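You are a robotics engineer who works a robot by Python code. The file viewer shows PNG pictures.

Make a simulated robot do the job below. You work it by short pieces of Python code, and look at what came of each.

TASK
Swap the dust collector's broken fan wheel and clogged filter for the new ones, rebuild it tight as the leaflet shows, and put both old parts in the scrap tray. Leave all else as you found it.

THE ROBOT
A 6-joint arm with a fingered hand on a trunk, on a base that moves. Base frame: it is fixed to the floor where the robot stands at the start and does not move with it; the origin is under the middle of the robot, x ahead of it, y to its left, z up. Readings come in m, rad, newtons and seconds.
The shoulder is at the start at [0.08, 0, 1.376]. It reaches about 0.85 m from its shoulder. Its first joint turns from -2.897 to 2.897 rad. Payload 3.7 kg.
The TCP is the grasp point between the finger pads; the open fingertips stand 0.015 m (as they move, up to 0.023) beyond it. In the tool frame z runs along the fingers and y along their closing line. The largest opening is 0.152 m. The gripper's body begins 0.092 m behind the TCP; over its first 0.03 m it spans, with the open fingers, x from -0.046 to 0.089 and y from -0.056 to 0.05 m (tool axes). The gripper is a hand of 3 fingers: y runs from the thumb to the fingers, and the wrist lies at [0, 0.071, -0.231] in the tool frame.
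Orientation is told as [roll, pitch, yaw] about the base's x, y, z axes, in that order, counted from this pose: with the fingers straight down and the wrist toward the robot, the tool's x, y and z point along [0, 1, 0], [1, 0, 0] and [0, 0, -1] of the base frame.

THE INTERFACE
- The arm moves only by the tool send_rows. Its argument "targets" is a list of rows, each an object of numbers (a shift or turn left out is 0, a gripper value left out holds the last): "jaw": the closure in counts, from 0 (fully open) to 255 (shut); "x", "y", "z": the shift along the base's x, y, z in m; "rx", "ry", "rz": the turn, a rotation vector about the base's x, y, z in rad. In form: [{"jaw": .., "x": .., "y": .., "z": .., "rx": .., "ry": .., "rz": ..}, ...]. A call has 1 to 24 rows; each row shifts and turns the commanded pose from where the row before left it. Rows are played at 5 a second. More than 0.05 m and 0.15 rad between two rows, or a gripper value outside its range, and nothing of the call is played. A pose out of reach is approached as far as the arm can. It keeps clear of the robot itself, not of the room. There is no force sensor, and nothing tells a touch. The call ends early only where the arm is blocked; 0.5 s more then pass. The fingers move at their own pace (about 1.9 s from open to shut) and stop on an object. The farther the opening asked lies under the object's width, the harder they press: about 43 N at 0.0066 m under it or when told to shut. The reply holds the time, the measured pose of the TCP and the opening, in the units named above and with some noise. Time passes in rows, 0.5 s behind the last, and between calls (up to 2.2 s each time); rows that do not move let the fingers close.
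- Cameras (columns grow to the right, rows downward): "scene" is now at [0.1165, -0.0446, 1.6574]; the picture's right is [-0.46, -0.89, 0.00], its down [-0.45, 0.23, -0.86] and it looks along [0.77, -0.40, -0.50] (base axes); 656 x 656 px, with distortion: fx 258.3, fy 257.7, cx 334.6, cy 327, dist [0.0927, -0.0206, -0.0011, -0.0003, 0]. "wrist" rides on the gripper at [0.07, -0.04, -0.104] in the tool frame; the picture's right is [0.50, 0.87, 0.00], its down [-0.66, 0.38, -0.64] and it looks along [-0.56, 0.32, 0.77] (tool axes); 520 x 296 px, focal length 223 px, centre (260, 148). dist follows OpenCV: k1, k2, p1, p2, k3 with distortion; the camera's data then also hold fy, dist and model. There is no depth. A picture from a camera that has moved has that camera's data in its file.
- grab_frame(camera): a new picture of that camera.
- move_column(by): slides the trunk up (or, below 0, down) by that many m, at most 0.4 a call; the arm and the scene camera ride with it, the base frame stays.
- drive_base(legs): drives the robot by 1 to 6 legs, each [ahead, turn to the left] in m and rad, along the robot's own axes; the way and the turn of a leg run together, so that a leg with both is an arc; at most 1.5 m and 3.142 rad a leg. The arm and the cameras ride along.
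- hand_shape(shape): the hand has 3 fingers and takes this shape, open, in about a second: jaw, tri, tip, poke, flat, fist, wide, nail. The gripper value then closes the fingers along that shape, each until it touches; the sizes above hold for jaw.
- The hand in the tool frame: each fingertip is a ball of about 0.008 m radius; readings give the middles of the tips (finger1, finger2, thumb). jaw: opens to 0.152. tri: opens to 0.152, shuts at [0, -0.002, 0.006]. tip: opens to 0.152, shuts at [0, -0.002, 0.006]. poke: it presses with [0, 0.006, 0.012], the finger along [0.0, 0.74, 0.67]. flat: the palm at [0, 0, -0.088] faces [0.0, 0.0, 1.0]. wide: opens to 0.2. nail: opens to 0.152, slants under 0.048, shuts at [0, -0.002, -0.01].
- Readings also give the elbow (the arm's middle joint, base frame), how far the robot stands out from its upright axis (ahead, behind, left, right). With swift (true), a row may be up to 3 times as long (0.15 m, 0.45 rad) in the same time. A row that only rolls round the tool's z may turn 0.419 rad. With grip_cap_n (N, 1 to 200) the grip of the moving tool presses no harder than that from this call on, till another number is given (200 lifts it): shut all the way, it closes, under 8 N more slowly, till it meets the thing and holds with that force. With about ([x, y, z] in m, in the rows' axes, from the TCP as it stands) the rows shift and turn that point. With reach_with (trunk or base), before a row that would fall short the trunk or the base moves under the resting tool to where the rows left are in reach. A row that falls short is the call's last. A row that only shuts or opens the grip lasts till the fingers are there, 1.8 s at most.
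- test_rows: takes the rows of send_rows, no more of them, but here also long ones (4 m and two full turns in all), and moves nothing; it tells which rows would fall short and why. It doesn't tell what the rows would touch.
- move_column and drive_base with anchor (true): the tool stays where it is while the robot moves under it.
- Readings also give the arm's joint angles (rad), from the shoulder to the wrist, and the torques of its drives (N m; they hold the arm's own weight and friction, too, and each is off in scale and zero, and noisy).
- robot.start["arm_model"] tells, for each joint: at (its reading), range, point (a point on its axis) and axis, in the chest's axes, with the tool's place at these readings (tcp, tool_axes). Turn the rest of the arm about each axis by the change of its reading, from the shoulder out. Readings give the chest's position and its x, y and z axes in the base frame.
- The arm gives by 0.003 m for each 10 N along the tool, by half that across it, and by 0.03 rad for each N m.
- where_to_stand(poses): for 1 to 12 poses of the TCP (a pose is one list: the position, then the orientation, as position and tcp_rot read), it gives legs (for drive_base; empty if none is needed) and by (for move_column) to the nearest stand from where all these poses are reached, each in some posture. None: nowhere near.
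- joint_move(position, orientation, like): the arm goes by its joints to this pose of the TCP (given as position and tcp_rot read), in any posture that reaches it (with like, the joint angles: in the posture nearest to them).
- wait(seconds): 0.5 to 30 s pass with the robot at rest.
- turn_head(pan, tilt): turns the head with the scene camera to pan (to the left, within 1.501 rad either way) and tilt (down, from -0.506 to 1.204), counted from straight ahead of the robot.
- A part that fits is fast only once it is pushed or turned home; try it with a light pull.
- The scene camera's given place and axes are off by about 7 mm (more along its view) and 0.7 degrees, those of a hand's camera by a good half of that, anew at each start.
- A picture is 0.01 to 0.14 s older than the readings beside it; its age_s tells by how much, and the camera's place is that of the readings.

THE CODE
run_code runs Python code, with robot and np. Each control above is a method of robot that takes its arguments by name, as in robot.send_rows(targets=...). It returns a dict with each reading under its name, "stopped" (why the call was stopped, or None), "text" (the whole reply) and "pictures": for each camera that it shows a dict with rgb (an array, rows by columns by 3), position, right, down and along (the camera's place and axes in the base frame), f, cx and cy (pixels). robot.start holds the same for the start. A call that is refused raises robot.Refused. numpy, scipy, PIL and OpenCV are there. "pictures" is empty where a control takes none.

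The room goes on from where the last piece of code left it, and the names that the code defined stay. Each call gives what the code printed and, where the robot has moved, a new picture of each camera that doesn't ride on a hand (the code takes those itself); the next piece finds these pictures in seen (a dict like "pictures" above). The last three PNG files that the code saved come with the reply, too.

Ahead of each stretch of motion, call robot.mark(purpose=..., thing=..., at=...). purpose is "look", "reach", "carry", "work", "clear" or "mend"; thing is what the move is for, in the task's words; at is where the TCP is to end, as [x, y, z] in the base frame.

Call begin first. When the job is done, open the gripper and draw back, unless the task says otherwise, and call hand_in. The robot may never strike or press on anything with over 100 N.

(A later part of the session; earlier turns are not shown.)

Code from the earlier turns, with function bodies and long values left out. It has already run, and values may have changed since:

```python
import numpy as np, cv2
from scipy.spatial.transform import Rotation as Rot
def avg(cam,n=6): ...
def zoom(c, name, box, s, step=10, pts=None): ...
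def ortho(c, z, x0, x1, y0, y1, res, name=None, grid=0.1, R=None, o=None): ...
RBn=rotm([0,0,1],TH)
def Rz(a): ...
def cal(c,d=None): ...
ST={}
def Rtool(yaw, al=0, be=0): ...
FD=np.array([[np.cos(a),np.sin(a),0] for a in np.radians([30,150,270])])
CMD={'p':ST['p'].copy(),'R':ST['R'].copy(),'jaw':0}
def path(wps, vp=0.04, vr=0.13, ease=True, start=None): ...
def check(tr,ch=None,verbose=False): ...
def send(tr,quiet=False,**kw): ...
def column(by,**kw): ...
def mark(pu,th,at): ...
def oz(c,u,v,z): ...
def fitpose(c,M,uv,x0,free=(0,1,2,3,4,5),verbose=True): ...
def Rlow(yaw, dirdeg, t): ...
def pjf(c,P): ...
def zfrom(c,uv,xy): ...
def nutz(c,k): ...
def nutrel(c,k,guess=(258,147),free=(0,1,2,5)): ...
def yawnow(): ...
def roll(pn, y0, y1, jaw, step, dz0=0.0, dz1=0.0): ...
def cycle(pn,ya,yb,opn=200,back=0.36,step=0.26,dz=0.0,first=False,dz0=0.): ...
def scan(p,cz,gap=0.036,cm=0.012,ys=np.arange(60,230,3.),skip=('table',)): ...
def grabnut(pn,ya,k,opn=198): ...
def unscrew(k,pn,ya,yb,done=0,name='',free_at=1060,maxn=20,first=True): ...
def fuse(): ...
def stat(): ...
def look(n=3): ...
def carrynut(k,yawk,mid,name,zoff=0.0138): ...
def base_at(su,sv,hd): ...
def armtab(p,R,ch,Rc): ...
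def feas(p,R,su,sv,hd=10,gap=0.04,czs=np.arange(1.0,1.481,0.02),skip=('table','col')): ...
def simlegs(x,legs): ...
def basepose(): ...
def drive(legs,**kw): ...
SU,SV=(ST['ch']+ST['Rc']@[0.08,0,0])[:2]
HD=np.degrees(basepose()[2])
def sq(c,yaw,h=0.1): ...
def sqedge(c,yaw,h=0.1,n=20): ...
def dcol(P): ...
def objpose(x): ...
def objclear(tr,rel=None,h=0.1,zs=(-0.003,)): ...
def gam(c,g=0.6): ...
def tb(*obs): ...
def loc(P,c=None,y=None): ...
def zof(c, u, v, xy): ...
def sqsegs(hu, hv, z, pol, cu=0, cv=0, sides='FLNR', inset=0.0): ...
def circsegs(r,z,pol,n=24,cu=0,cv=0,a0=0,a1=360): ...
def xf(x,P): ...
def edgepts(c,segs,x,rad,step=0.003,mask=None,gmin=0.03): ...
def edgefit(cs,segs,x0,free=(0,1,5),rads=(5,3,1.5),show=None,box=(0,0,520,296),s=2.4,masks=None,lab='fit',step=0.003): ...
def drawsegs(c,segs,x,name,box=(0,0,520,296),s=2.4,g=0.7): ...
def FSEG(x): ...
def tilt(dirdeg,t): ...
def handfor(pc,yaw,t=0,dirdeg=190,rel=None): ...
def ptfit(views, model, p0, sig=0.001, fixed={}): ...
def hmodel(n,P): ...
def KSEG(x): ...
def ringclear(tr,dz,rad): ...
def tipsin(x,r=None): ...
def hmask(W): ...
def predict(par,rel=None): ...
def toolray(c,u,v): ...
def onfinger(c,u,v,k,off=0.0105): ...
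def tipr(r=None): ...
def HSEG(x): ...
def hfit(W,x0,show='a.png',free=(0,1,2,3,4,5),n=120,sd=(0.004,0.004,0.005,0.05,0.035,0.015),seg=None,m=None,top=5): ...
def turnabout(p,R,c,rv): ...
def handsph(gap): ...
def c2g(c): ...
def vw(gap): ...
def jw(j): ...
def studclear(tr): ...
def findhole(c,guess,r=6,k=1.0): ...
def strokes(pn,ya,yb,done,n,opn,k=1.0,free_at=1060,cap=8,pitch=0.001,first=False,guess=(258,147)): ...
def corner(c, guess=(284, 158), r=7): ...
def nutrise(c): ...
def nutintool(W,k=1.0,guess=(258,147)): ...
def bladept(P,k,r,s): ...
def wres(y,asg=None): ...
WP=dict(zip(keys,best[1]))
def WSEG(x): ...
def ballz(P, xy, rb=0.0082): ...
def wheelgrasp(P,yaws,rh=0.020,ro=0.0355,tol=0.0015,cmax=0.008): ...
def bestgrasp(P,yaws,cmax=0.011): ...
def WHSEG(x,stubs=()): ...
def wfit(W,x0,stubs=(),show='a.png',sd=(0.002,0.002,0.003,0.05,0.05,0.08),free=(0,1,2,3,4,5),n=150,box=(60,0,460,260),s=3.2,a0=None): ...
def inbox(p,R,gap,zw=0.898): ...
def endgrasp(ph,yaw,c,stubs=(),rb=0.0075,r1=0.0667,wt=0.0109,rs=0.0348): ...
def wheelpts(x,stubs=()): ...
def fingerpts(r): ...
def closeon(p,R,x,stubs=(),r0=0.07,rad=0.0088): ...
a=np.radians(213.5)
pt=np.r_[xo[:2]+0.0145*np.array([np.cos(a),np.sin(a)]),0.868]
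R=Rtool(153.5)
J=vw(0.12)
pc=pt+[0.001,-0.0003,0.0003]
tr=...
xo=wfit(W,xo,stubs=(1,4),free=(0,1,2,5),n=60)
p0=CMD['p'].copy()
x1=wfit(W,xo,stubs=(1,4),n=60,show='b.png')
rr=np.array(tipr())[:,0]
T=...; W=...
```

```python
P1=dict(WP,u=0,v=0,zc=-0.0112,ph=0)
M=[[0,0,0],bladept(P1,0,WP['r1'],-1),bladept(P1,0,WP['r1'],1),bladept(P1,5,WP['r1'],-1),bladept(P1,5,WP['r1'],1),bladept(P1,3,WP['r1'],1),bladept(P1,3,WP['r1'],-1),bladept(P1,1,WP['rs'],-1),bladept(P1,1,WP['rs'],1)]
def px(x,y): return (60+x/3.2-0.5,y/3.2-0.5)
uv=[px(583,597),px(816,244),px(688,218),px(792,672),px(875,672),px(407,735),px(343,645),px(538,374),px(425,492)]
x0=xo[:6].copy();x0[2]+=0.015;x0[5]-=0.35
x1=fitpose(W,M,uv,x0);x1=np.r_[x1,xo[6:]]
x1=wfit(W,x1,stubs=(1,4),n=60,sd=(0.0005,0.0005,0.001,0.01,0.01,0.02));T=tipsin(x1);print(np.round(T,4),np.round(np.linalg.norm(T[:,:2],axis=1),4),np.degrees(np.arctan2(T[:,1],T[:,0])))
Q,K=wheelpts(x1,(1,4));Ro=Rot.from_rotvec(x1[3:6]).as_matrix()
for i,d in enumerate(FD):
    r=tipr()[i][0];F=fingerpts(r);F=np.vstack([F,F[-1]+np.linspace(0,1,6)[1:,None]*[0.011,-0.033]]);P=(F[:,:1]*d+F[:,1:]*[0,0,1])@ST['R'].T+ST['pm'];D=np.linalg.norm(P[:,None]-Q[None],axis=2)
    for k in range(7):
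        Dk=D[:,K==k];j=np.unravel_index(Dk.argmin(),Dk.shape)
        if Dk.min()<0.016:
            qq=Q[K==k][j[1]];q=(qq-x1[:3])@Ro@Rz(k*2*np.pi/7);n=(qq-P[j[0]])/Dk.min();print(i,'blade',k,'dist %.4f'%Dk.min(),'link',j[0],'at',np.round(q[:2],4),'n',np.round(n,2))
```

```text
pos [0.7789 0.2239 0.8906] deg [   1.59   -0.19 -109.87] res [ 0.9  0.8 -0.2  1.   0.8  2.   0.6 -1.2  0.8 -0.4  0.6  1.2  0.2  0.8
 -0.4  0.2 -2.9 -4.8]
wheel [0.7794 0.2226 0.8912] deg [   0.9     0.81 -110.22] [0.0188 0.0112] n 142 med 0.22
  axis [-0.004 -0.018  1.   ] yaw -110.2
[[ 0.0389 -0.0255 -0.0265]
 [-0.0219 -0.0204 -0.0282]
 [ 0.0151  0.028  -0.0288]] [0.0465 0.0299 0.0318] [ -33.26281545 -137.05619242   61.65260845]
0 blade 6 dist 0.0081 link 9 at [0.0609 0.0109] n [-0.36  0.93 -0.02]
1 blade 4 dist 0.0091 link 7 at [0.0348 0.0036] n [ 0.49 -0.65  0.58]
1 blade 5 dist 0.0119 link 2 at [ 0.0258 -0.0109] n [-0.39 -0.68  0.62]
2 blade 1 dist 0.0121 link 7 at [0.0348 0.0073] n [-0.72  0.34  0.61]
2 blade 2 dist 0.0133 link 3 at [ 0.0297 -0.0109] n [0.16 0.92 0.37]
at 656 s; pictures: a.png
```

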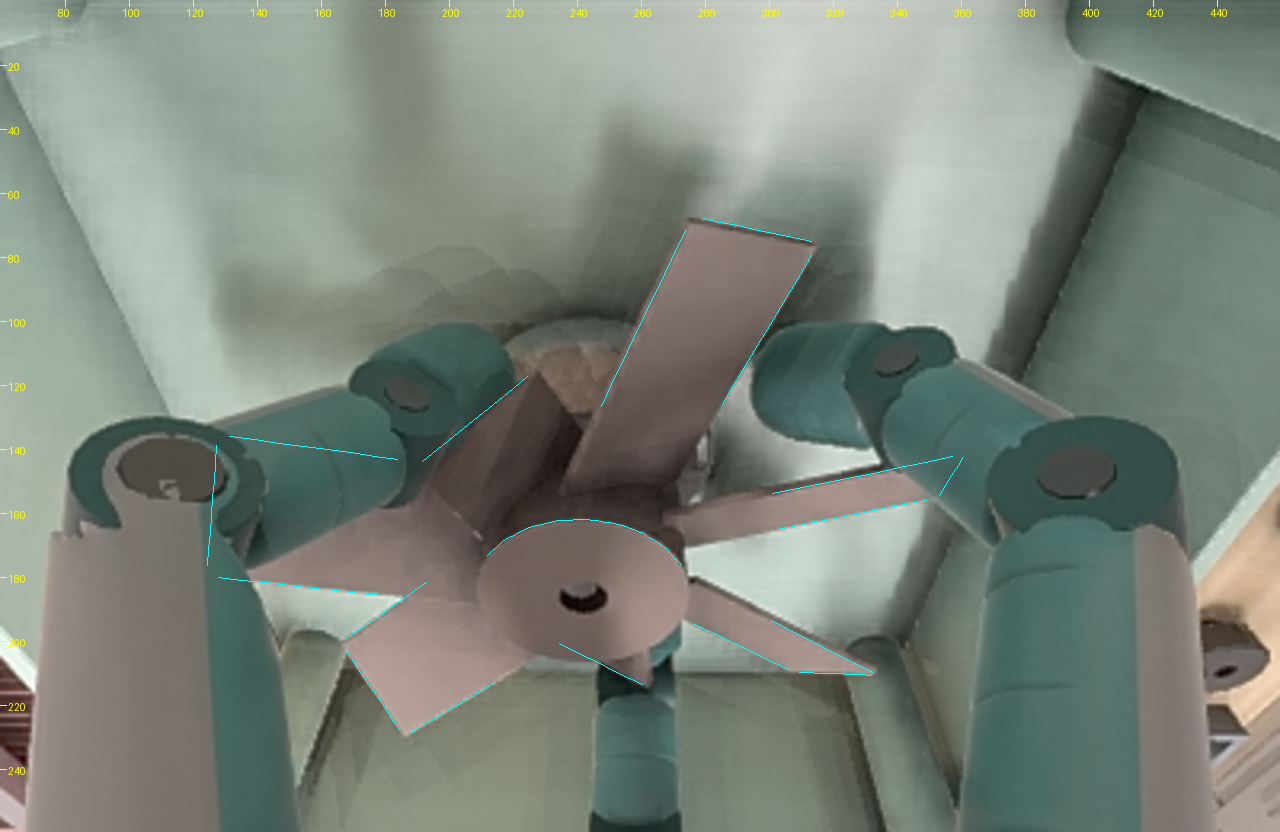

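```python
mark('carry','broken fan wheel',[0.965,0.5,0.855])
p0=CMD['p'].copy();J=vw(0.032)
send([(p0+[0.002*i/5,0.001*i/5,z],R,J) for i,z in enumerate((0.003,0.008,0.014,0.020,0.026,0.030))],grip_cap_n=6)
W=look();print(tipr());zoom(gam(W),'a.png',(0,0,520,296),2.4,20)
```

```text
t 657.9 p [0.7701 0.2159 0.8981] err mm [-0.5 -0.  -0.2] fk-cam [-1.1  0.9 -0.5] deg [ 0.1  0.4 -0.2] gap 0.0566 tq [-1.39, 9.42, -1.7, 6.73, -0.4, 0.58, 0.04]
[[0.0372, 0.0046], [0.0371, 0.0051], [0.0332, 0.0048]]
at 658 s; pictures: scene, a.png
```

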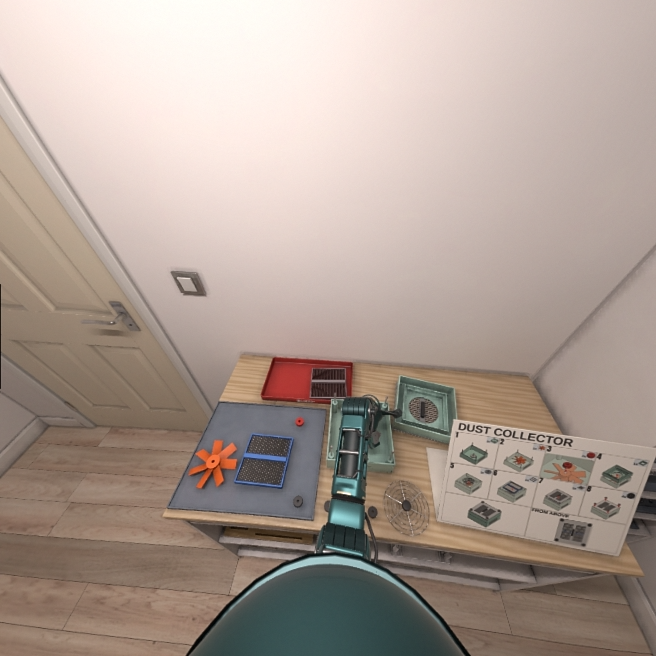

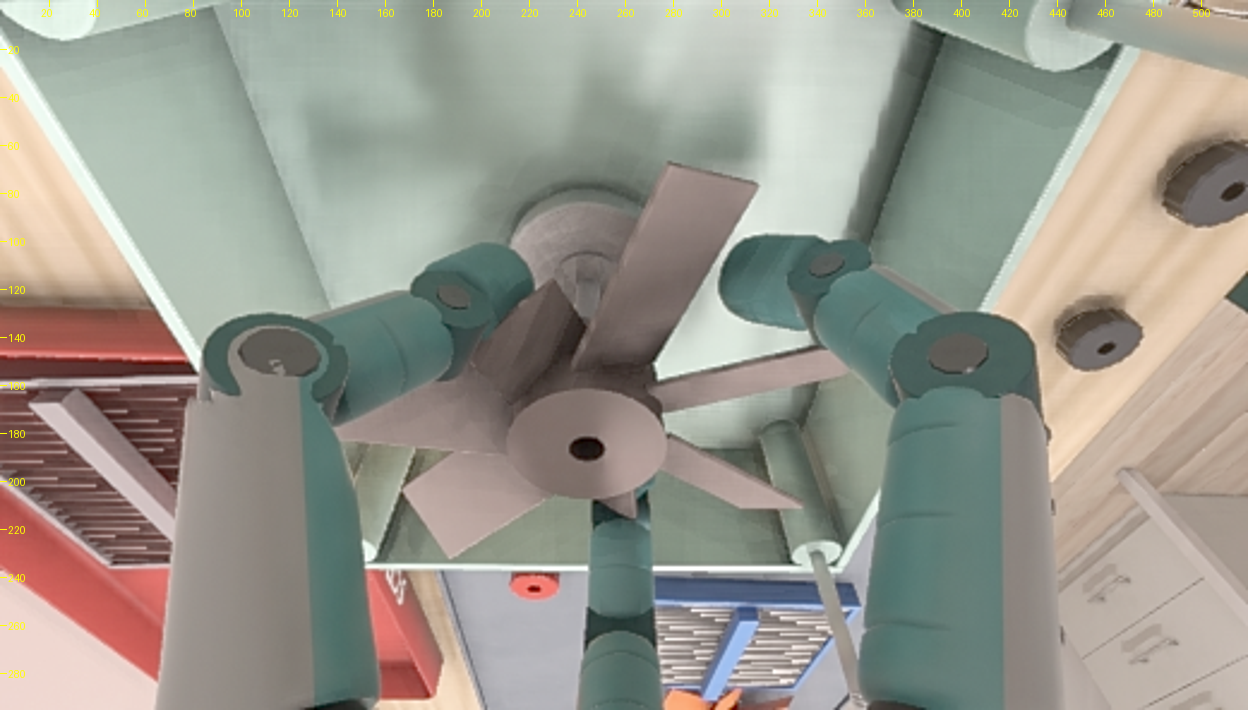

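```python
x0=x1.copy();x0[2]+=0.029
x2=wfit(W,x0,stubs=(1,4),n=60,sd=(0.001,0.001,0.001,0.02,0.02,0.02),show=None)
REL=(ST['R'].T@(x2[:3]-ST['pm']),ST['R'].T@Rot.from_rotvec(x2[3:6]).as_matrix());print(REL[0])
p0=CMD['p'].copy();RT=Rlow(180,200,6)
wc=np.array([0.973,0.506,1.11]);pT=wc-RT@REL[0];print(pT)
tr=path([(p0+[0.003,0.003,0.075],R,255),([0.785,0.25,1.02],Rtool(157),255),([0.87,0.39,1.075],Rlow(169,200,3),255),(pT,RT,255)],vp=[0.028,0.035,0.04,0.04])
bad=check(tr);ringclear(tr,0.002,0.08)
print(feas(pT-[0,0,pT[2]-0.857],RT,SU,SV,HD,gap=0.116,skip=('table','col','tN','tF','tL','tR')),ST['ch'])
if not bad:
    send(tr[:3],grip_cap_n=6);print(tipr())
    if np.array(tipr())[:,0].min()>0.02:
        send(tr[3:],grip_cap_n=6)
    W=look();print(tipr());zoom(gam(W),'a.png',(0,0,520,296),2.4,20)
```

```text
wheel [0.7776 0.2251 0.921 ] deg [   2.74    2.33 -110.14] [0.0188 0.0112] n 149 med 0.23
  axis [-0.014 -0.052  0.999] yaw -110.2
[-0.01152429 -0.00235097 -0.02295591]
[0.97293553 0.49530793 1.08652692]
rows 14 bad [] d 0.431..0.600 maxdq 0.29 {'armleaf': (0.208, 0), 'handleaf': (0.11, 0), 'wall': (0.072, 13), 'table': (0.062, 0), 'col': (0.037, 0), 'armcol': (0.214, 0), 'tN': (0.108, 0), 'tF': (0.233, 13), 'tR': (0.107, 0), 'tL': (0.23, 13), 'hous': (0.096, 0)}
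obj {'leaf': (0.135, 0), 'col': (0.049, 0), 'wall': (0.047, 13), 'low': (0.909, 0), 'tN': (0.067, 0), 'tF': (0.233, 13), 'tR': (0.067, 0), 'tL': (0.225, 13), 'hous': (0.048, 0)}
1.00-1.22 [0.25731401 0.26989419 1.4497    ]
t 659.0 p [0.7696 0.2195 0.9645] err mm [-3.4  1.2 -0. ] fk-cam [0.5 0.3 0.7] deg [ 0.1  0.4 -0.2] gap 0.0567 tq [-1.02, 9.88, -1.29, 6.29, -0.23, 0.58, 0.0]
[[0.0372, 0.0046], [0.0371, 0.0051], [0.0332, 0.0048]]
t 661.7 p [0.9702 0.4978 1.0858] err mm [-2.8  2.4 -0.7] fk-cam [-0.8  1.8 -0. ] deg [ 0.1  0.5 -0.1] gap 0.0568 tq [-1.55, 17.52, -1.58, 6.61, -0.47, 0.65, -0.03]
[[0.0372, 0.0046], [0.0371, 0.0051], [0.0332, 0.0048]]
at 662 s; pictures: scene, a.png
```

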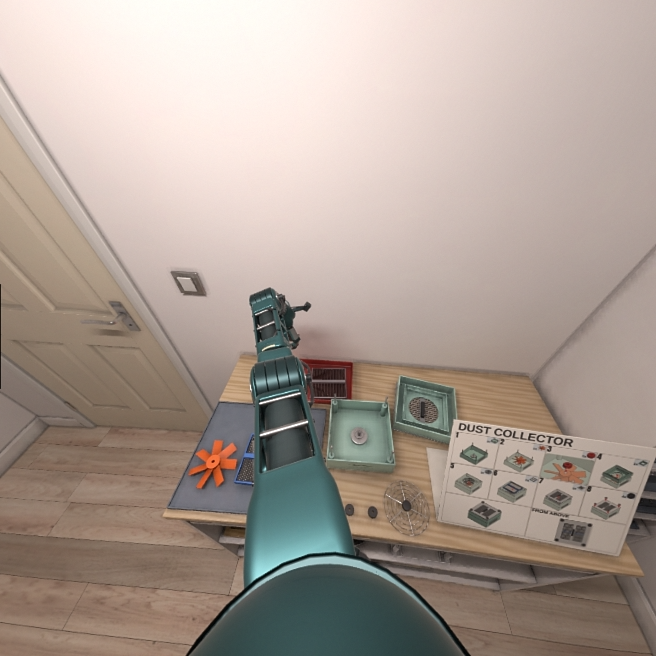

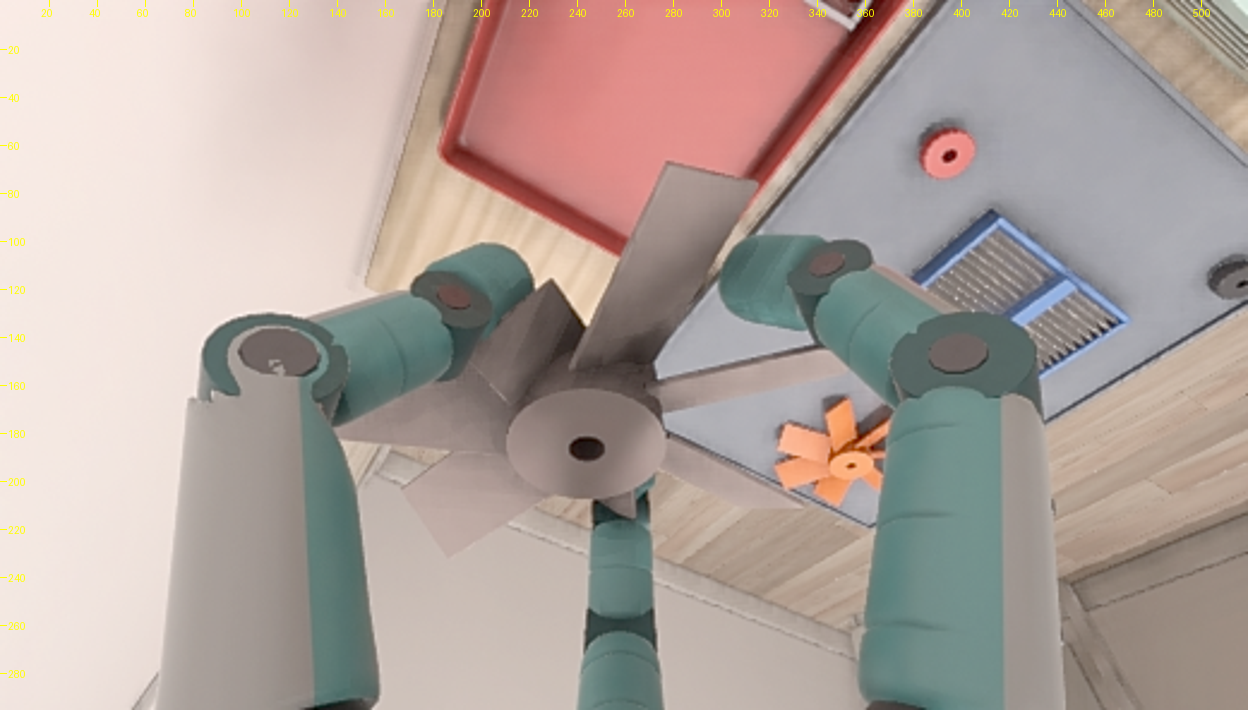

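```python
S_hi=avg('scene',4);W_hi=W
column(-0.205)
W=look();print(tipr())
ortho(cal(W),0.837,0.86,1.11,0.36,0.64,0.0004,'a.png',0.02,R=RBn,o=np.zeros(3))
zoom(gam(W),'b.png',(0,0,520,296),2.4,20)
print(predict([0,0])[:3])
```

```text
t 664.6 p [0.9698 0.4973 0.881 ] err mm [-3.1  2.  -2.3] fk-cam [0.1 1.3 1.7] deg [-0.   0.3 -0.1] gap 0.0566 tq [-1.28, 17.62, -1.64, 6.7, -0.4, 0.82, 0.09]
[[0.0372, 0.0046], [0.0371, 0.0051], [0.0332, 0.0048]]
[0.97007024 0.50798035 0.90451055]
at 665 s; pictures: scene, a.png, b.png
```

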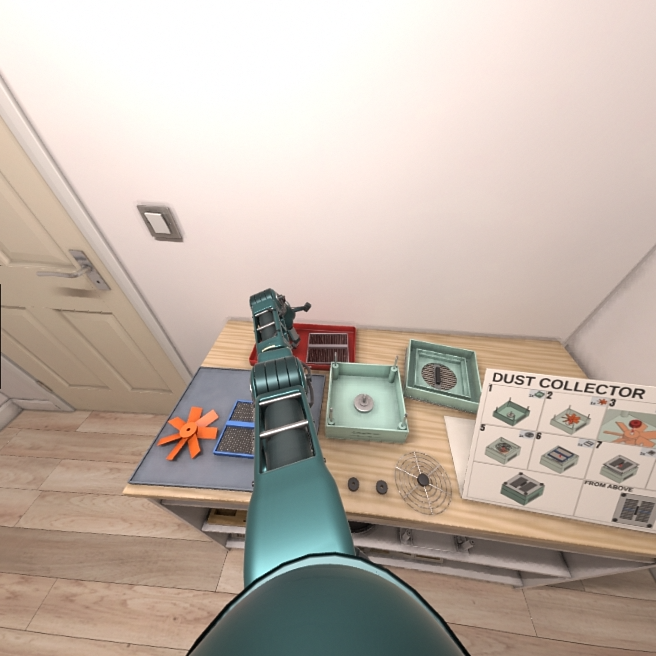

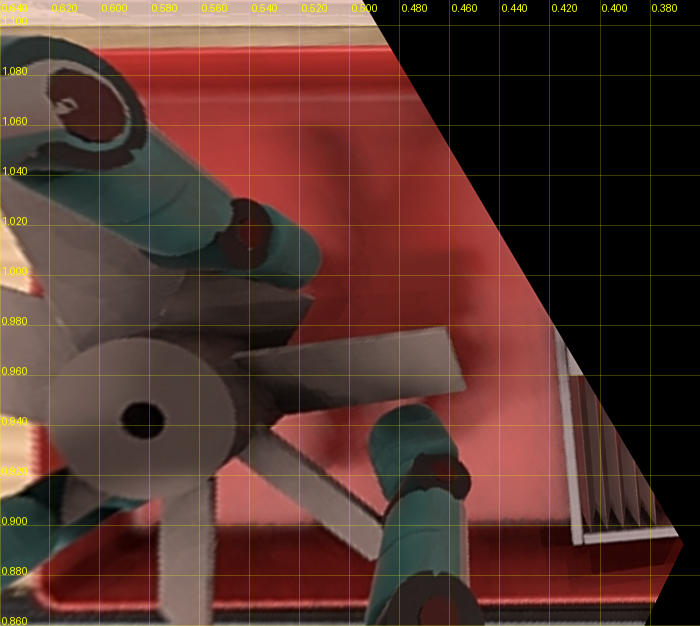

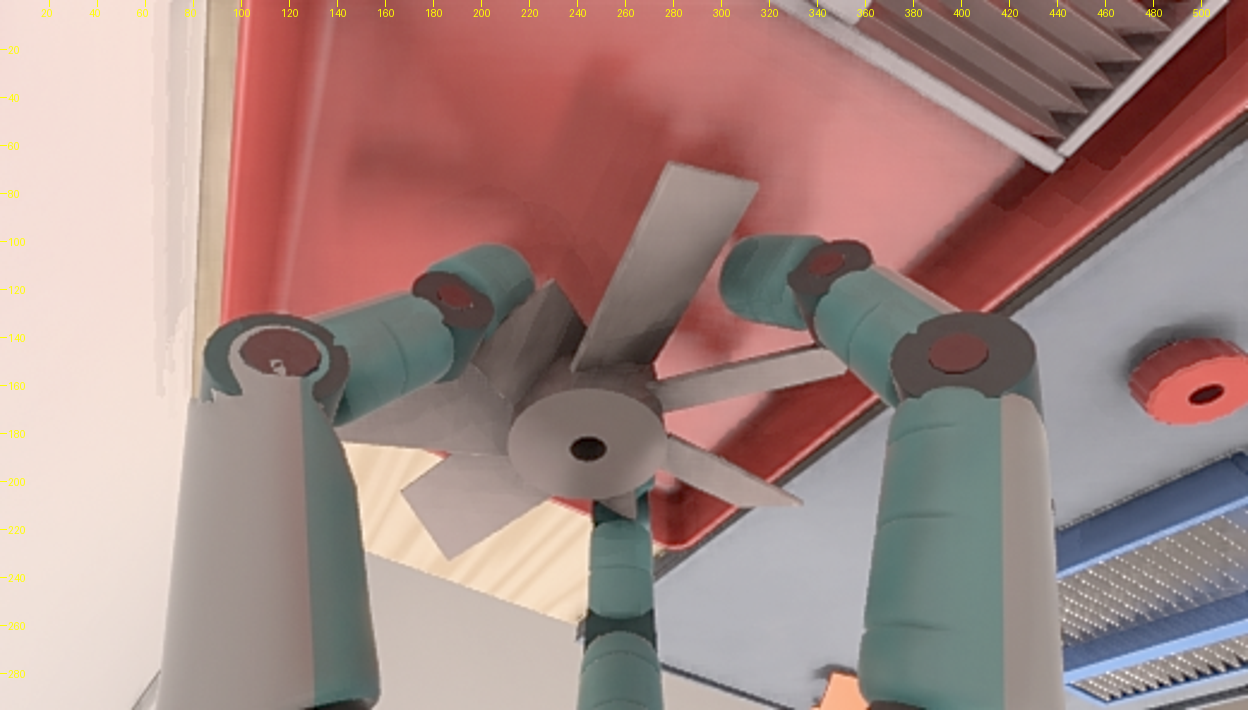

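```python
S_lo=avg('scene',4)
RT2=Rlow(180,200,7.5);pe=CMD['p']+[0.009,-0.005,-0.0215]
tr=[(pe-[0.005,-0.003,0],Rlow(180,200,6.8),255),(pe,RT2,255)]+[(pe,RT2,vw(g)) for g in (0.066,0.078,0.090,0.102,0.116)]
bad=check(tr,ch=ST['ch']-[0,0,0.0215])
if not bad:
    column(-0.0215)
    send(tr[:2],grip_cap_n=6,quiet=True) if False else None
    send(tr,grip_cap_n=6)
    W=look();print(tipr());zoom(gam(W),'b.png',(0,0,520,296),2.4,20)
```

```text
rows 7 bad [] d 0.601..0.602 maxdq 0.03 {'armleaf': (0.335, 1), 'handleaf': (0.453, 6), 'wall': (0.039, 6), 'table': (0.003, 6), 'col': (0.111, 6), 'armcol': (0.167, 0), 'tN': (0.044, 6), 'tF': (0.019, 6), 'tR': (0.155, 6), 'tL': (0.033, 6), 'hous': (0.302, 1)}
t 665.6 p [0.9693 0.4966 0.8589] err mm [-3.6  1.3 -3.2] fk-cam [ 0.   0.8 -0.5] deg [ 0.   0.3 -0.2] gap 0.0564 tq [-1.38, 17.86, -1.53, 7.16, -0.37, 0.83, 0.05]
t 674.0 p [0.9782 0.4909 0.8576] err mm [-3.7  0.6 -4.2] fk-cam [-1.2  0.4 -0.1] deg [-0.2  0.3 -0. ] gap 0.1096 tq [-1.17, 18.16, -1.74, 6.57, -0.39, 0.7, 0.06]
[[0.0659, 0.0063], [0.0656, 0.0061], [0.0657, 0.0064]]
at 674 s; pictures: scene, b.png
```

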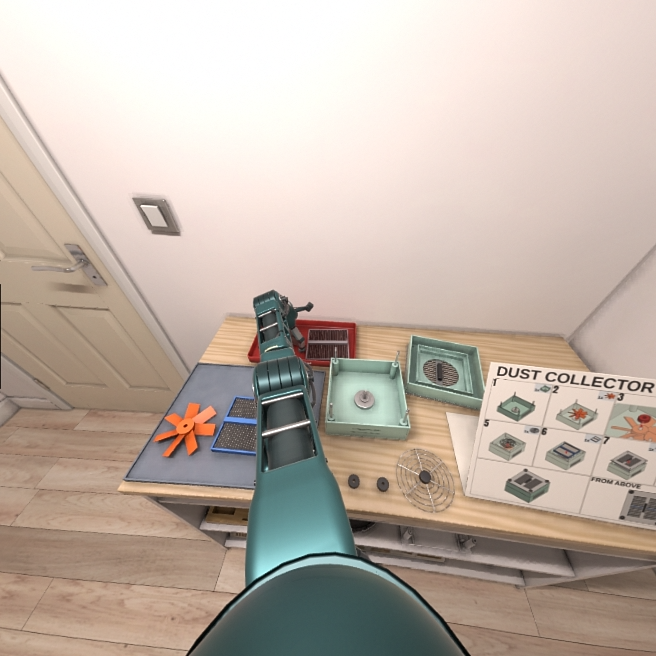

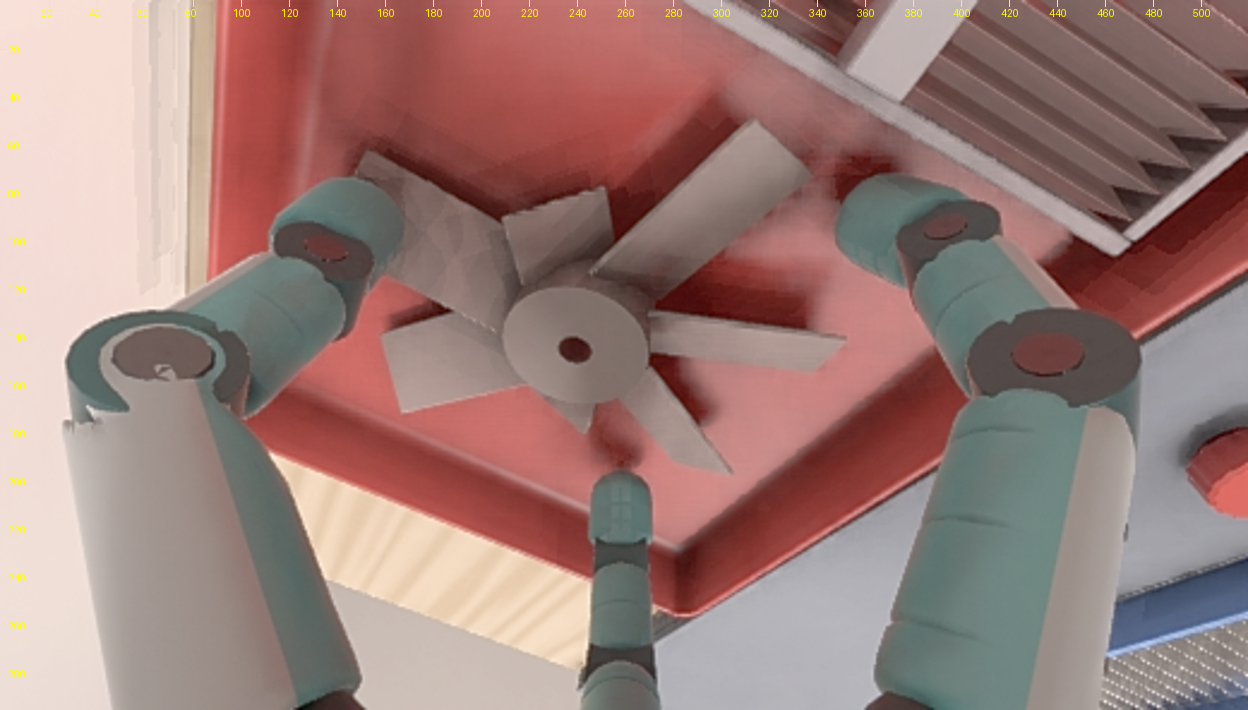

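```python
x0=np.r_[0.985,0.505,0.8585,0,0,np.radians(-110+26.5-20),0.0188,0.0112]
xt=wfit(W,x0,stubs=(1,4),n=200,sd=(0.004,0.004,0.003,0.01,0.01,0.15),show=None)
for q in closeon(ST['pm'],ST['R'],xt,(1,4),0.066): print('   ',q)
mark('clear','broken fan wheel',CMD['p']+[0,0,0.226])
column(1.45-ST['ch'][2])
S=avg('scene',4);W=look()
zoom(gam(S,0.8),'a.png',(170,410,290,510),9,10)
zoom(gam(W),'b.png',(0,0,520,296),2.4,20)
zoom(gam(S_lo,0.8),'c.png',(470,360,656,540),6,10)
```

```text
wheel [0.9896 0.4948 0.8582] deg [  -0.17    0.77 -102.54] [0.0188 0.0112] n 168 med 0.25
  axis [ 0.009 -0.007  1.   ] yaw -102.5
    {'r': np.float64(0.034), 'k': 6, 'at': [0.0414, 0.0109], 'link': 1, 'up': 25, 'off': 59, 'free': np.float64(0.0094)}
    {'r': np.float64(0.0345), 'k': 5, 'at': [0.0355, -0.0073], 'link': 0, 'up': -59, 'off': 71, 'free': np.float64(0.0113)}
    {'r': np.float64(0.0385), 'k': 1, 'at': [0.02, 0.0109], 'link': 0, 'up': -14, 'off': 37, 'free': np.float64(0.0025)}
t 677.3 p [0.9781 0.4923 1.0811] err mm [-3.9  2.  -2.7] fk-cam [ 0.2 -0.1  1.1] deg [-0.2  0.2 -0.1] gap 0.1096 tq [-1.29, 18.9, -1.45, 7.34, -0.29, 0.62, 0.0]
at 678 s; pictures: scene, a.png, b.png, c.png
```

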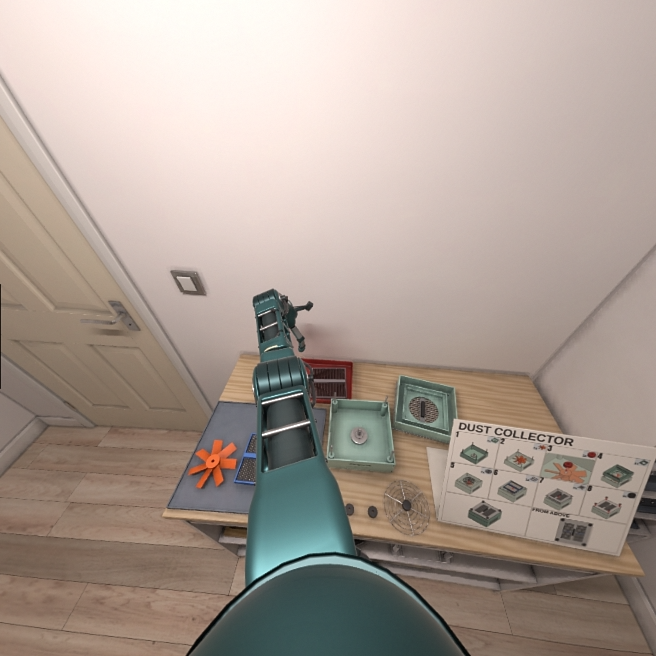

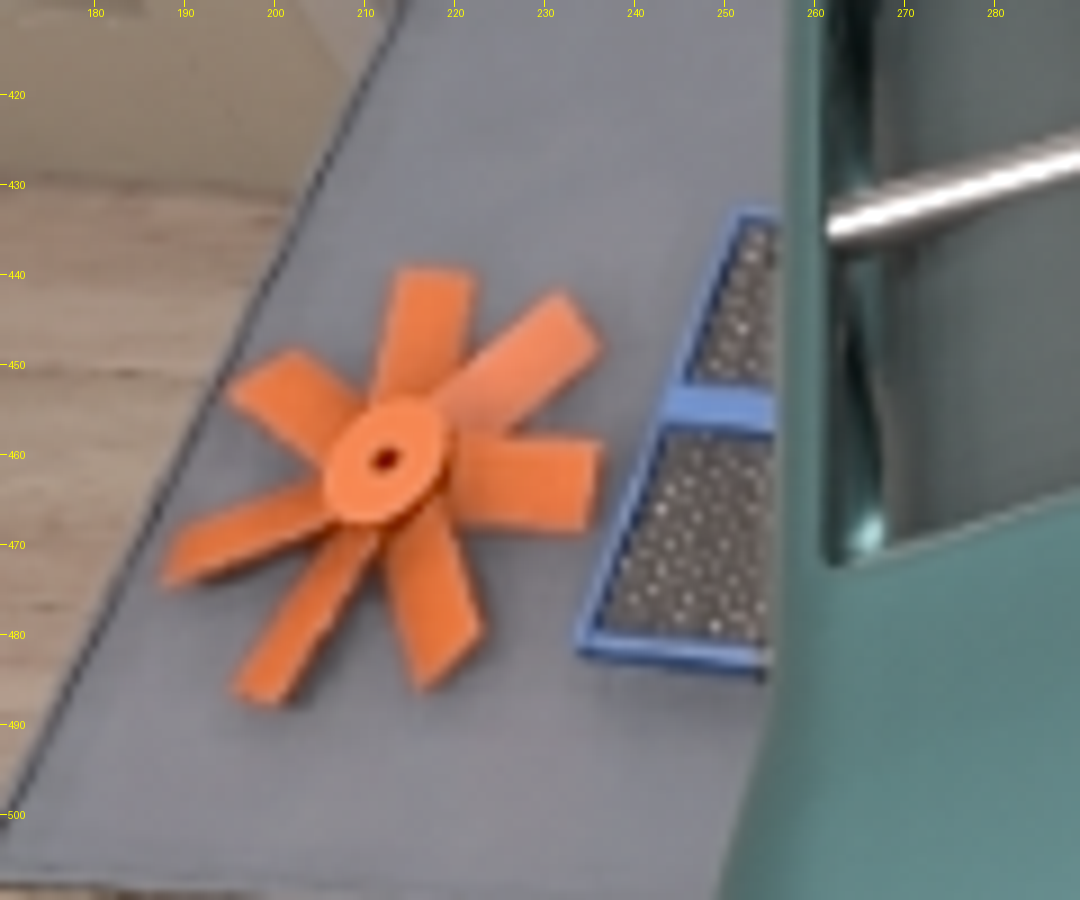

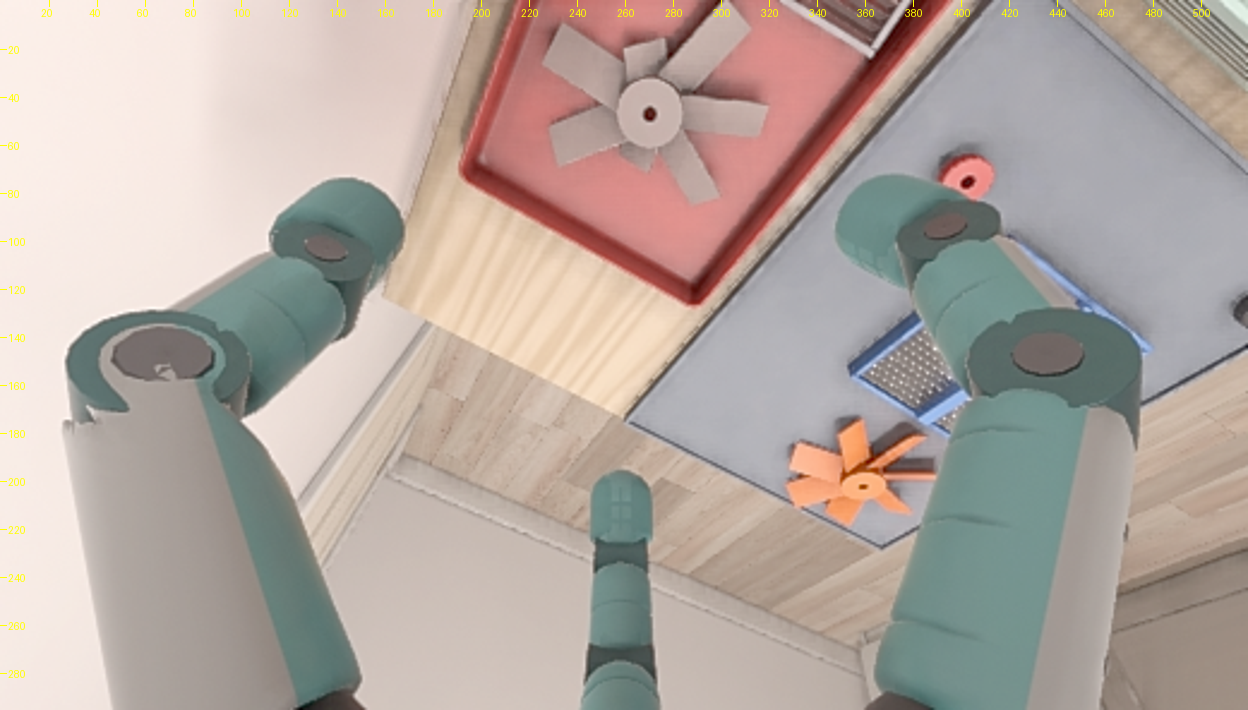

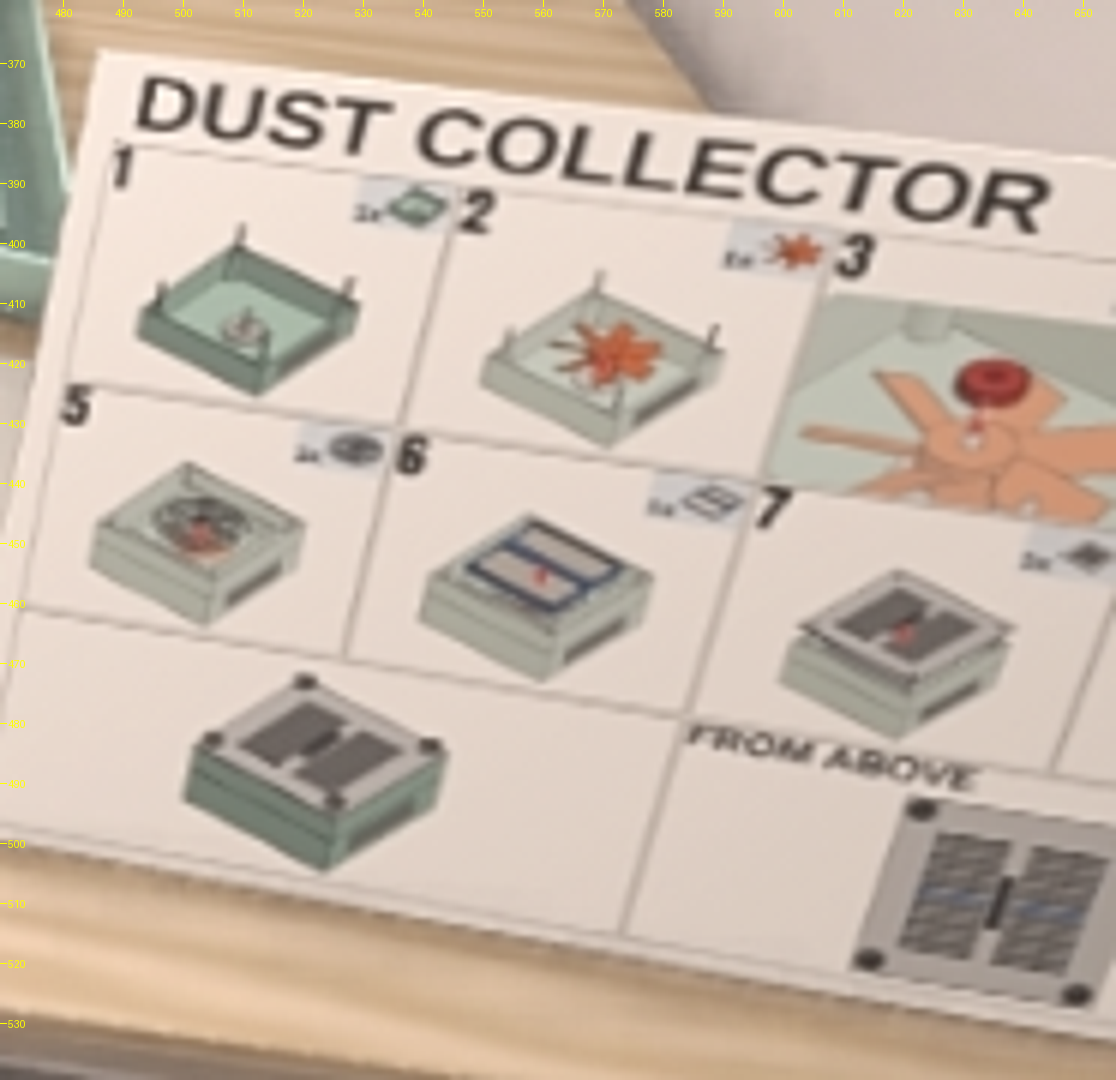

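```python
P1=dict(WP,u=0,v=0,zc=-0.0112,ph=0)
def px(x,y): return (170+x/9-0.5,410+y/9-0.5)
# blade pointing to the far side: CW corner (right), CCW corner (left)
M=[[0,0,0],bladept(P1,0,WP['r1'],-1),bladept(P1,0,WP['r1'],1),bladept(P1,6,WP['r1'],-1),bladept(P1,6,WP['r1'],1),bladept(P1,5,WP['r1'],-1),bladept(P1,5,WP['r1'],1),bladept(P1,4,WP['r1'],-1),bladept(P1,4,WP['r1'],1),bladept(P1,1,WP['r1'],-1),bladept(P1,1,WP['r1'],1)]
uv=[px(386,459),px(478,270),px(397,265),px(603,347),px(562,287),px(587,532),px(603,440),px(423,693),px(487,628),px(300,347),px(227,395)]
xn=fitpose(S,M,uv,[0.67,0.675,0.86,0,0,0],free=(0,1,5));xn=np.r_[xn,0.0188,0.0112]
xn2=wfit(W,xn,n=100,free=(0,1,5),sd=(0.004,0.004,0,0,0,0.05),box=(300,150,420,240),s=9)
def contact(p,R,x,i,stubs=(),r0=0.07,QK=None,rad=0.0088):
    # radius at which finger i first meets the blades (bisection), and the near blades
    Q,K=QK or wheelpts(x,stubs);d=FD[i]
    def dist(r):
        F=fingerpts(r);F=np.c_[np.interp(np.linspace(0,8,25),range(9),F[:,0]),np.interp(np.linspace(0,8,25),range(9),F[:,1])];P=(F[:,:1]*d+F[:,1:]*[0,0,1])@R.T+p
        return np.linalg.norm(P[:,None]-Q[None],axis=2),P
    r=r0
    while r>0.01:
        m=dist(r)[0].min()-rad
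        if m<5e-5: break
        r-=max(m*0.9,1e-4)
    D,P=dist(r);near=[]
    for k in range(7):
        Dk=D[:,K==k]
        if Dk.min()<rad+0.004:
            j=np.unravel_index(Dk.argmin(),Dk.shape);qq=Q[K==k][j[1]];n=(qq-P[j[0]])/Dk.min();near.append((k,round(Dk.min()-rad,4),int(j[0]),round(float(np.degrees(np.arcsin(n[2]))))))
    return r,near
def wheelpts(x,stubs=(),nr=50):
    P=dict(WP,u=0,v=0,zc=-x[7],ph=0);Q=[];K=[]
    for k in range(7):
        for r in np.linspace(0.018,WP['rs'] if k in stubs else WP['r1'],nr):
            for s in np.linspace(-1,1,9): Q.append(bladept(P,k,r,s));K.append(k)
    return xf(x,np.array(Q)),np.array(K)
from scipy.optimize import minimize
xm=np.r_[0,0,0.0222,0,0,0,0.0188,0.0112];QK=wheelpts(xm)
for zt in (0.0165,0.018):
    f=lambda y:sum(contact(np.r_[y[0]*1e-3,y[1]*1e-3,zt],Rtool(y[2]),xm,i,QK=QK)[0] for i in range(3))*1e3
    a=np.radians(25.7);s=minimize(f,[15*np.cos(a),15*np.sin(a),85.7],method='Nelder-Mead',options=dict(initial_simplex=np.array([15*np.cos(a),15*np.sin(a),85.7])+np.vstack([np.zeros(3),np.eye(3)*2]),xatol=0.1,fatol=0.05,maxfev=150))
    y=s.x;print(zt,y,np.hypot(*y[:2]),np.degrees(np.arctan2(y[1],y[0])),[contact(np.r_[y[0]*1e-3,y[1]*1e-3,zt],Rtool(y[2]),xm,i,QK=QK) for i in range(3)])
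```

```text
pos [0.6628 0.6622 0.86  ] deg [ 0.    0.   13.09] res [ 0.2 -0.  -0.1  0.4  0.4  0.3  0.   0.1 -0.1  0.1  0.1 -0.5  0.1  0.1
  0.  -0.4 -0.4  0.1 -0.4  0.2  0.1 -0.4]
wheel [0.6583 0.6624 0.86  ] deg [ 0.    0.   13.43] [0.0188 0.0112] n 216 med 0.26
  axis [0. 0. 1.] yaw 13.4
0.0165 [13.461339    6.4726069  85.88072421] 14.936608976311026 25.679613543335236 [(np.float64(0.04617938628071591), [(2, np.float64(0.0), 7, 21), (3, np.float64(0.0001), 0, -32)]), (np.float64(0.024758466767706034), [(0, np.float64(0.0001), 5, 26), (1, np.float64(0.0), 0, -45)]), (np.float64(0.04876096170361265), [(5, np.float64(0.0001), 10, 5), (6, np.float64(-0.0), 0, -30)])]
0.018 [12.56973712  6.98045017 87.26902036] 14.377933638364343 29.045069354110495 [(np.float64(0.044656564841501344), [(2, np.float64(0.0), 5, 21), (3, np.float64(0.0001), 0, -45)]), (np.float64(0.023825791907113723), [(0, np.float64(0.0), 3, 25), (1, np.float64(0.0001), 0, -61)]), (np.float64(0.047743653943805496), [(5, np.float64(0.0001), 8, 5), (6, np.float64(0.0), 0, -43)])]
at 678 s; pictures: a.png
```

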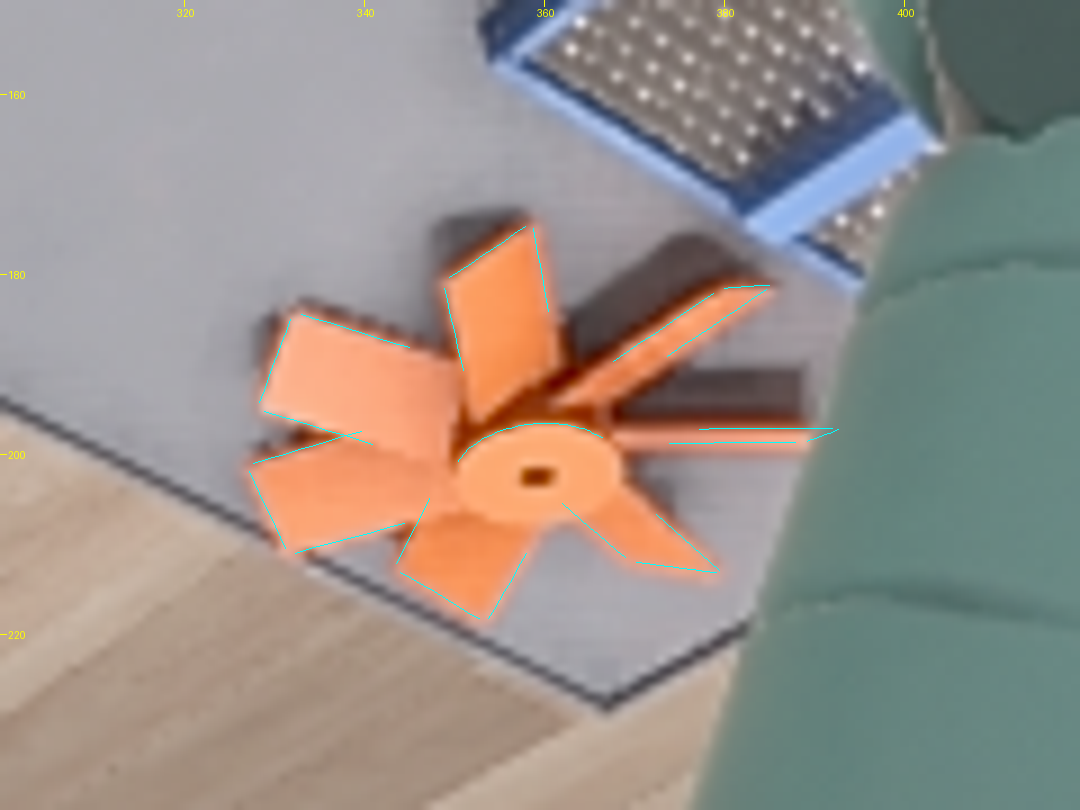

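```python
def fingerpts(r):
    X=[.008,.021,.03,.061,.084,.093,.1088]
    zt=np.interp(r,X,[.006,.006,.006,.0062,.004,0,-.0095]);rd=np.interp(r,X,[.0266,.0396,.0464,.069,.081,.0897,.0987]);zd=np.interp(r,X,[-.0097,-.0102,-.0106,-.015,-.0198,-.0242,-.0312])
    t=np.linspace(0,1,9);return np.c_[r+(rd-r)*t,zt+(zd-zt)*t]
R=Rtool(150.4);J=vw(2*(0.061-0.008));ph=np.array([0.660,0.680,0.915])
mark('reach','new fan wheel',[0.660,0.677,0.853])
tr=path([([0.85,0.58,1.05],Rlow(168,200,3),J),([0.70,0.668,0.975],Rtool(153),J),(ph,R,J)],vp=[0.045,0.045,0.035])
if not check(tr):
    send(tr);W=look();print(tipr())
    xn=wfit(W,np.r_[0.660,0.662,0.860,0,0,np.radians(13.3),0.0188,0.0112],n=100,free=(0,1,2,5),sd=(0.003,0.003,0.002,0,0,0.03))
```

```text
rows 11 bad [] d 0.559..0.595 maxdq 0.18 {'armleaf': (0.399, 0), 'handleaf': (0.471, 0), 'wall': (0.058, 0), 'table': (0.063, 10), 'col': (0.236, 0), 'armcol': (0.329, 3), 'tN': (0.156, 5), 'tF': (0.217, 0), 'tR': (0.27, 0), 'tL': (0.156, 5), 'hous': (0.387, 0)}
t 680.7 p [0.6545 0.6825 0.9139] err mm [-5.5  2.5 -1.1] fk-cam [-1.1  1.4  1. ] deg [-0.1  0.  -0.3] gap 0.1061 tq [-1.31, 14.12, -1.64, 6.06, -0.62, 0.0, -0.05]
[[0.0607, 0.0075], [0.0609, 0.007], [0.0608, 0.006]]
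wheel [0.6608 0.6617 0.8633] deg [ 0.    0.   12.78] [0.0188 0.0112] n 219 med 0.24
  axis [0. 0. 1.] yaw 12.8
at 681 s; pictures: scene, a.png
```

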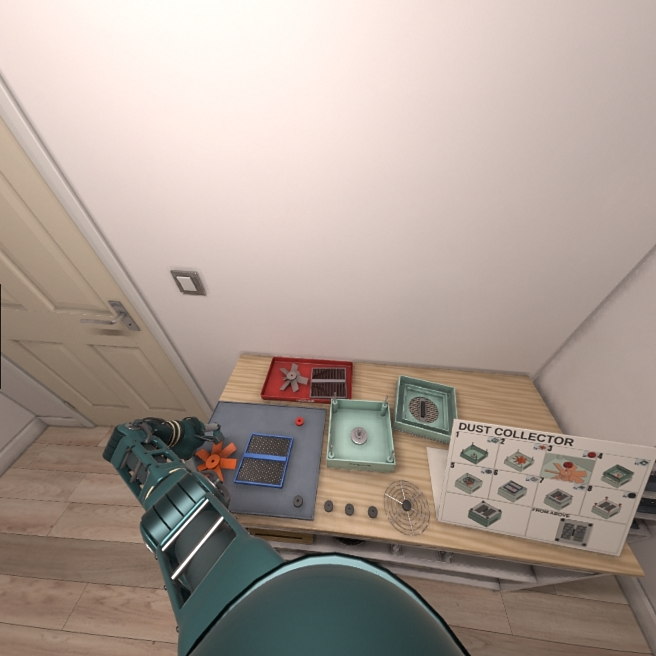

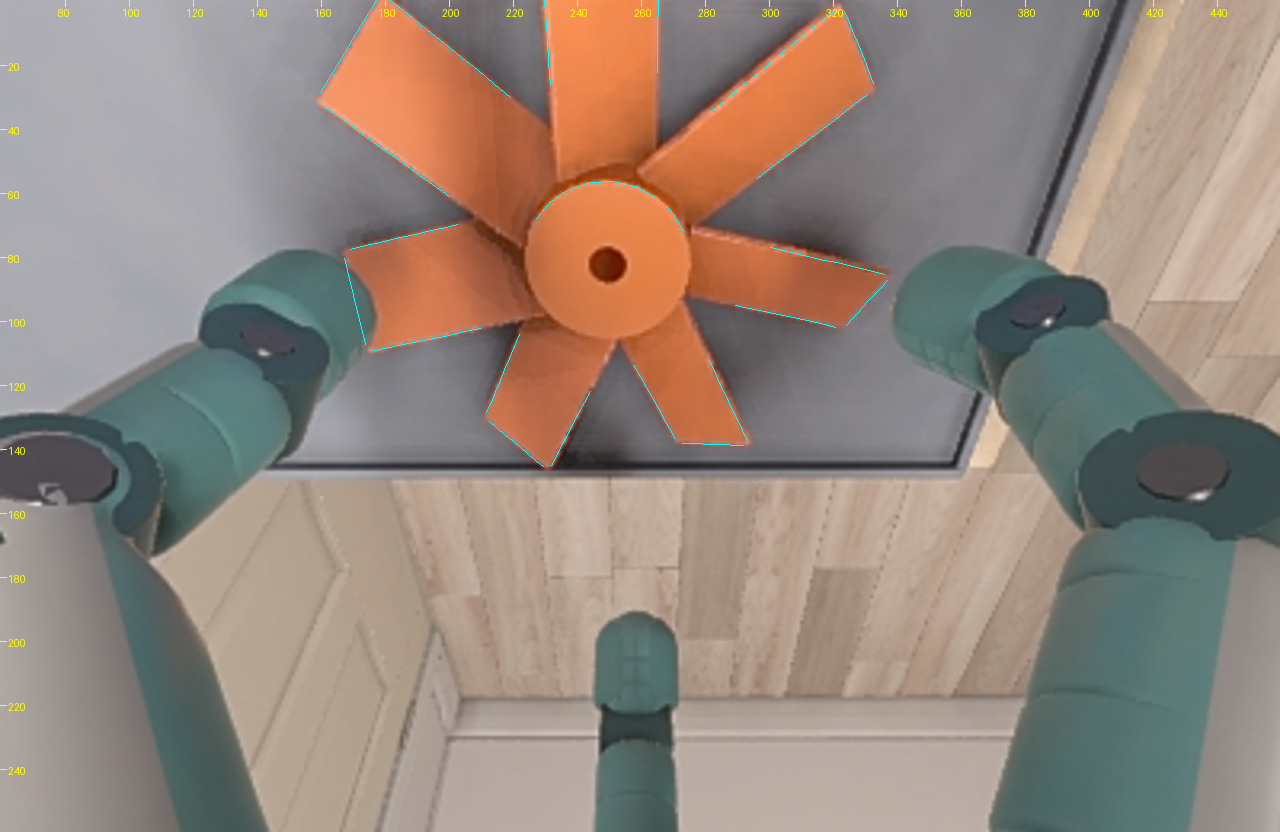

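```python
W1=W;xn1=xn.copy()
print('lip',oz(W,258,144.5,0.84),oz(W,258,148,0.843))
a=xn[5]+np.radians(25.7+51.43);yawN=np.degrees(a)+60;dv=np.array([np.cos(a),np.sin(a)]);print(yawN)
QK=wheelpts(xn)
for ro,off in ((0.061,0.018),(0.058,0.017),(0.056,0.016)):
    m=[]
    for z in np.arange(0.853,0.875,0.003):
        mm=[]
        for d in FD:
            F=fingerpts(ro);P=(F[:,:1]*d+F[:,1:]*[0,0,1])@Rtool(yawN).T+np.r_[xn[:2]+off*dv,z];mm.append(np.linalg.norm(P[:,None]-QK[0][None],axis=2).min()-0.0088)
        m.append(mm)
    print(ro,off,np.round(np.min(m,0),4))
R=Rtool(yawN);pt=np.r_[xn[:2]+0.017*dv,0.877];pc=pt-(ST['pm']-CMD['p'])*[0.6,0.6,0];J=vw(2*(0.058-0.008))
tr=path([(pc+[0.001,0,0.015],R,J),(pc,R,J)],vp=0.02);check(tr)
send(tr);W=look();print(tipr())
xn=wfit(W,xn1,n=60,free=(0,1,2,5),sd=(0.001,0.001,0.002,0,0,0.01))
print(pt-ST['pm'])
```

```text
lip [0.65479009 0.73912861 0.84      ] [0.65478052 0.74134864 0.843     ]
149.90528303792456
0.061 0.018 [0.0036 0.015  0.0035]
0.058 0.017 [0.0023 0.0128 0.0022]
0.056 0.016 [0.0013 0.0115 0.0012]
rows 3 bad [1, 2] d 0.600..0.616 maxdq 0.30 {'armleaf': (0.504, 0), 'handleaf': (0.563, 1), 'wall': (0.366, 1), 'table': (0.025, 2), 'col': (0.275, 2), 'armcol': (0.377, 0), 'tN': (0.165, 2), 'tF': (0.349, 1), 'tR': (0.395, 2), 'tL': (0.165, 2), 'hous': (0.496, 2)}
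t 681.5 p [0.6588 0.6802 0.8925] err mm [-5.3  3.  15.5] fk-cam [0.7 0.3 0.3] deg [ 0.3  0.3 -0.2] gap 0.0999 tq [-1.1, 14.82, -1.78, 5.47, -0.68, -0.09, -0.02]
[[0.058, 0.0061], [0.0572, 0.0056], [0.0581, 0.0057]]
wheel [0.6608 0.6617 0.8637] deg [ 0.    0.   12.76] [0.0188 0.0112] n 208 med 0.25
  axis [0. 0. 1.] yaw 12.8
[ 0.00202887 -0.00149107 -0.01553286]
at 681 s; pictures: scene, a.png
```

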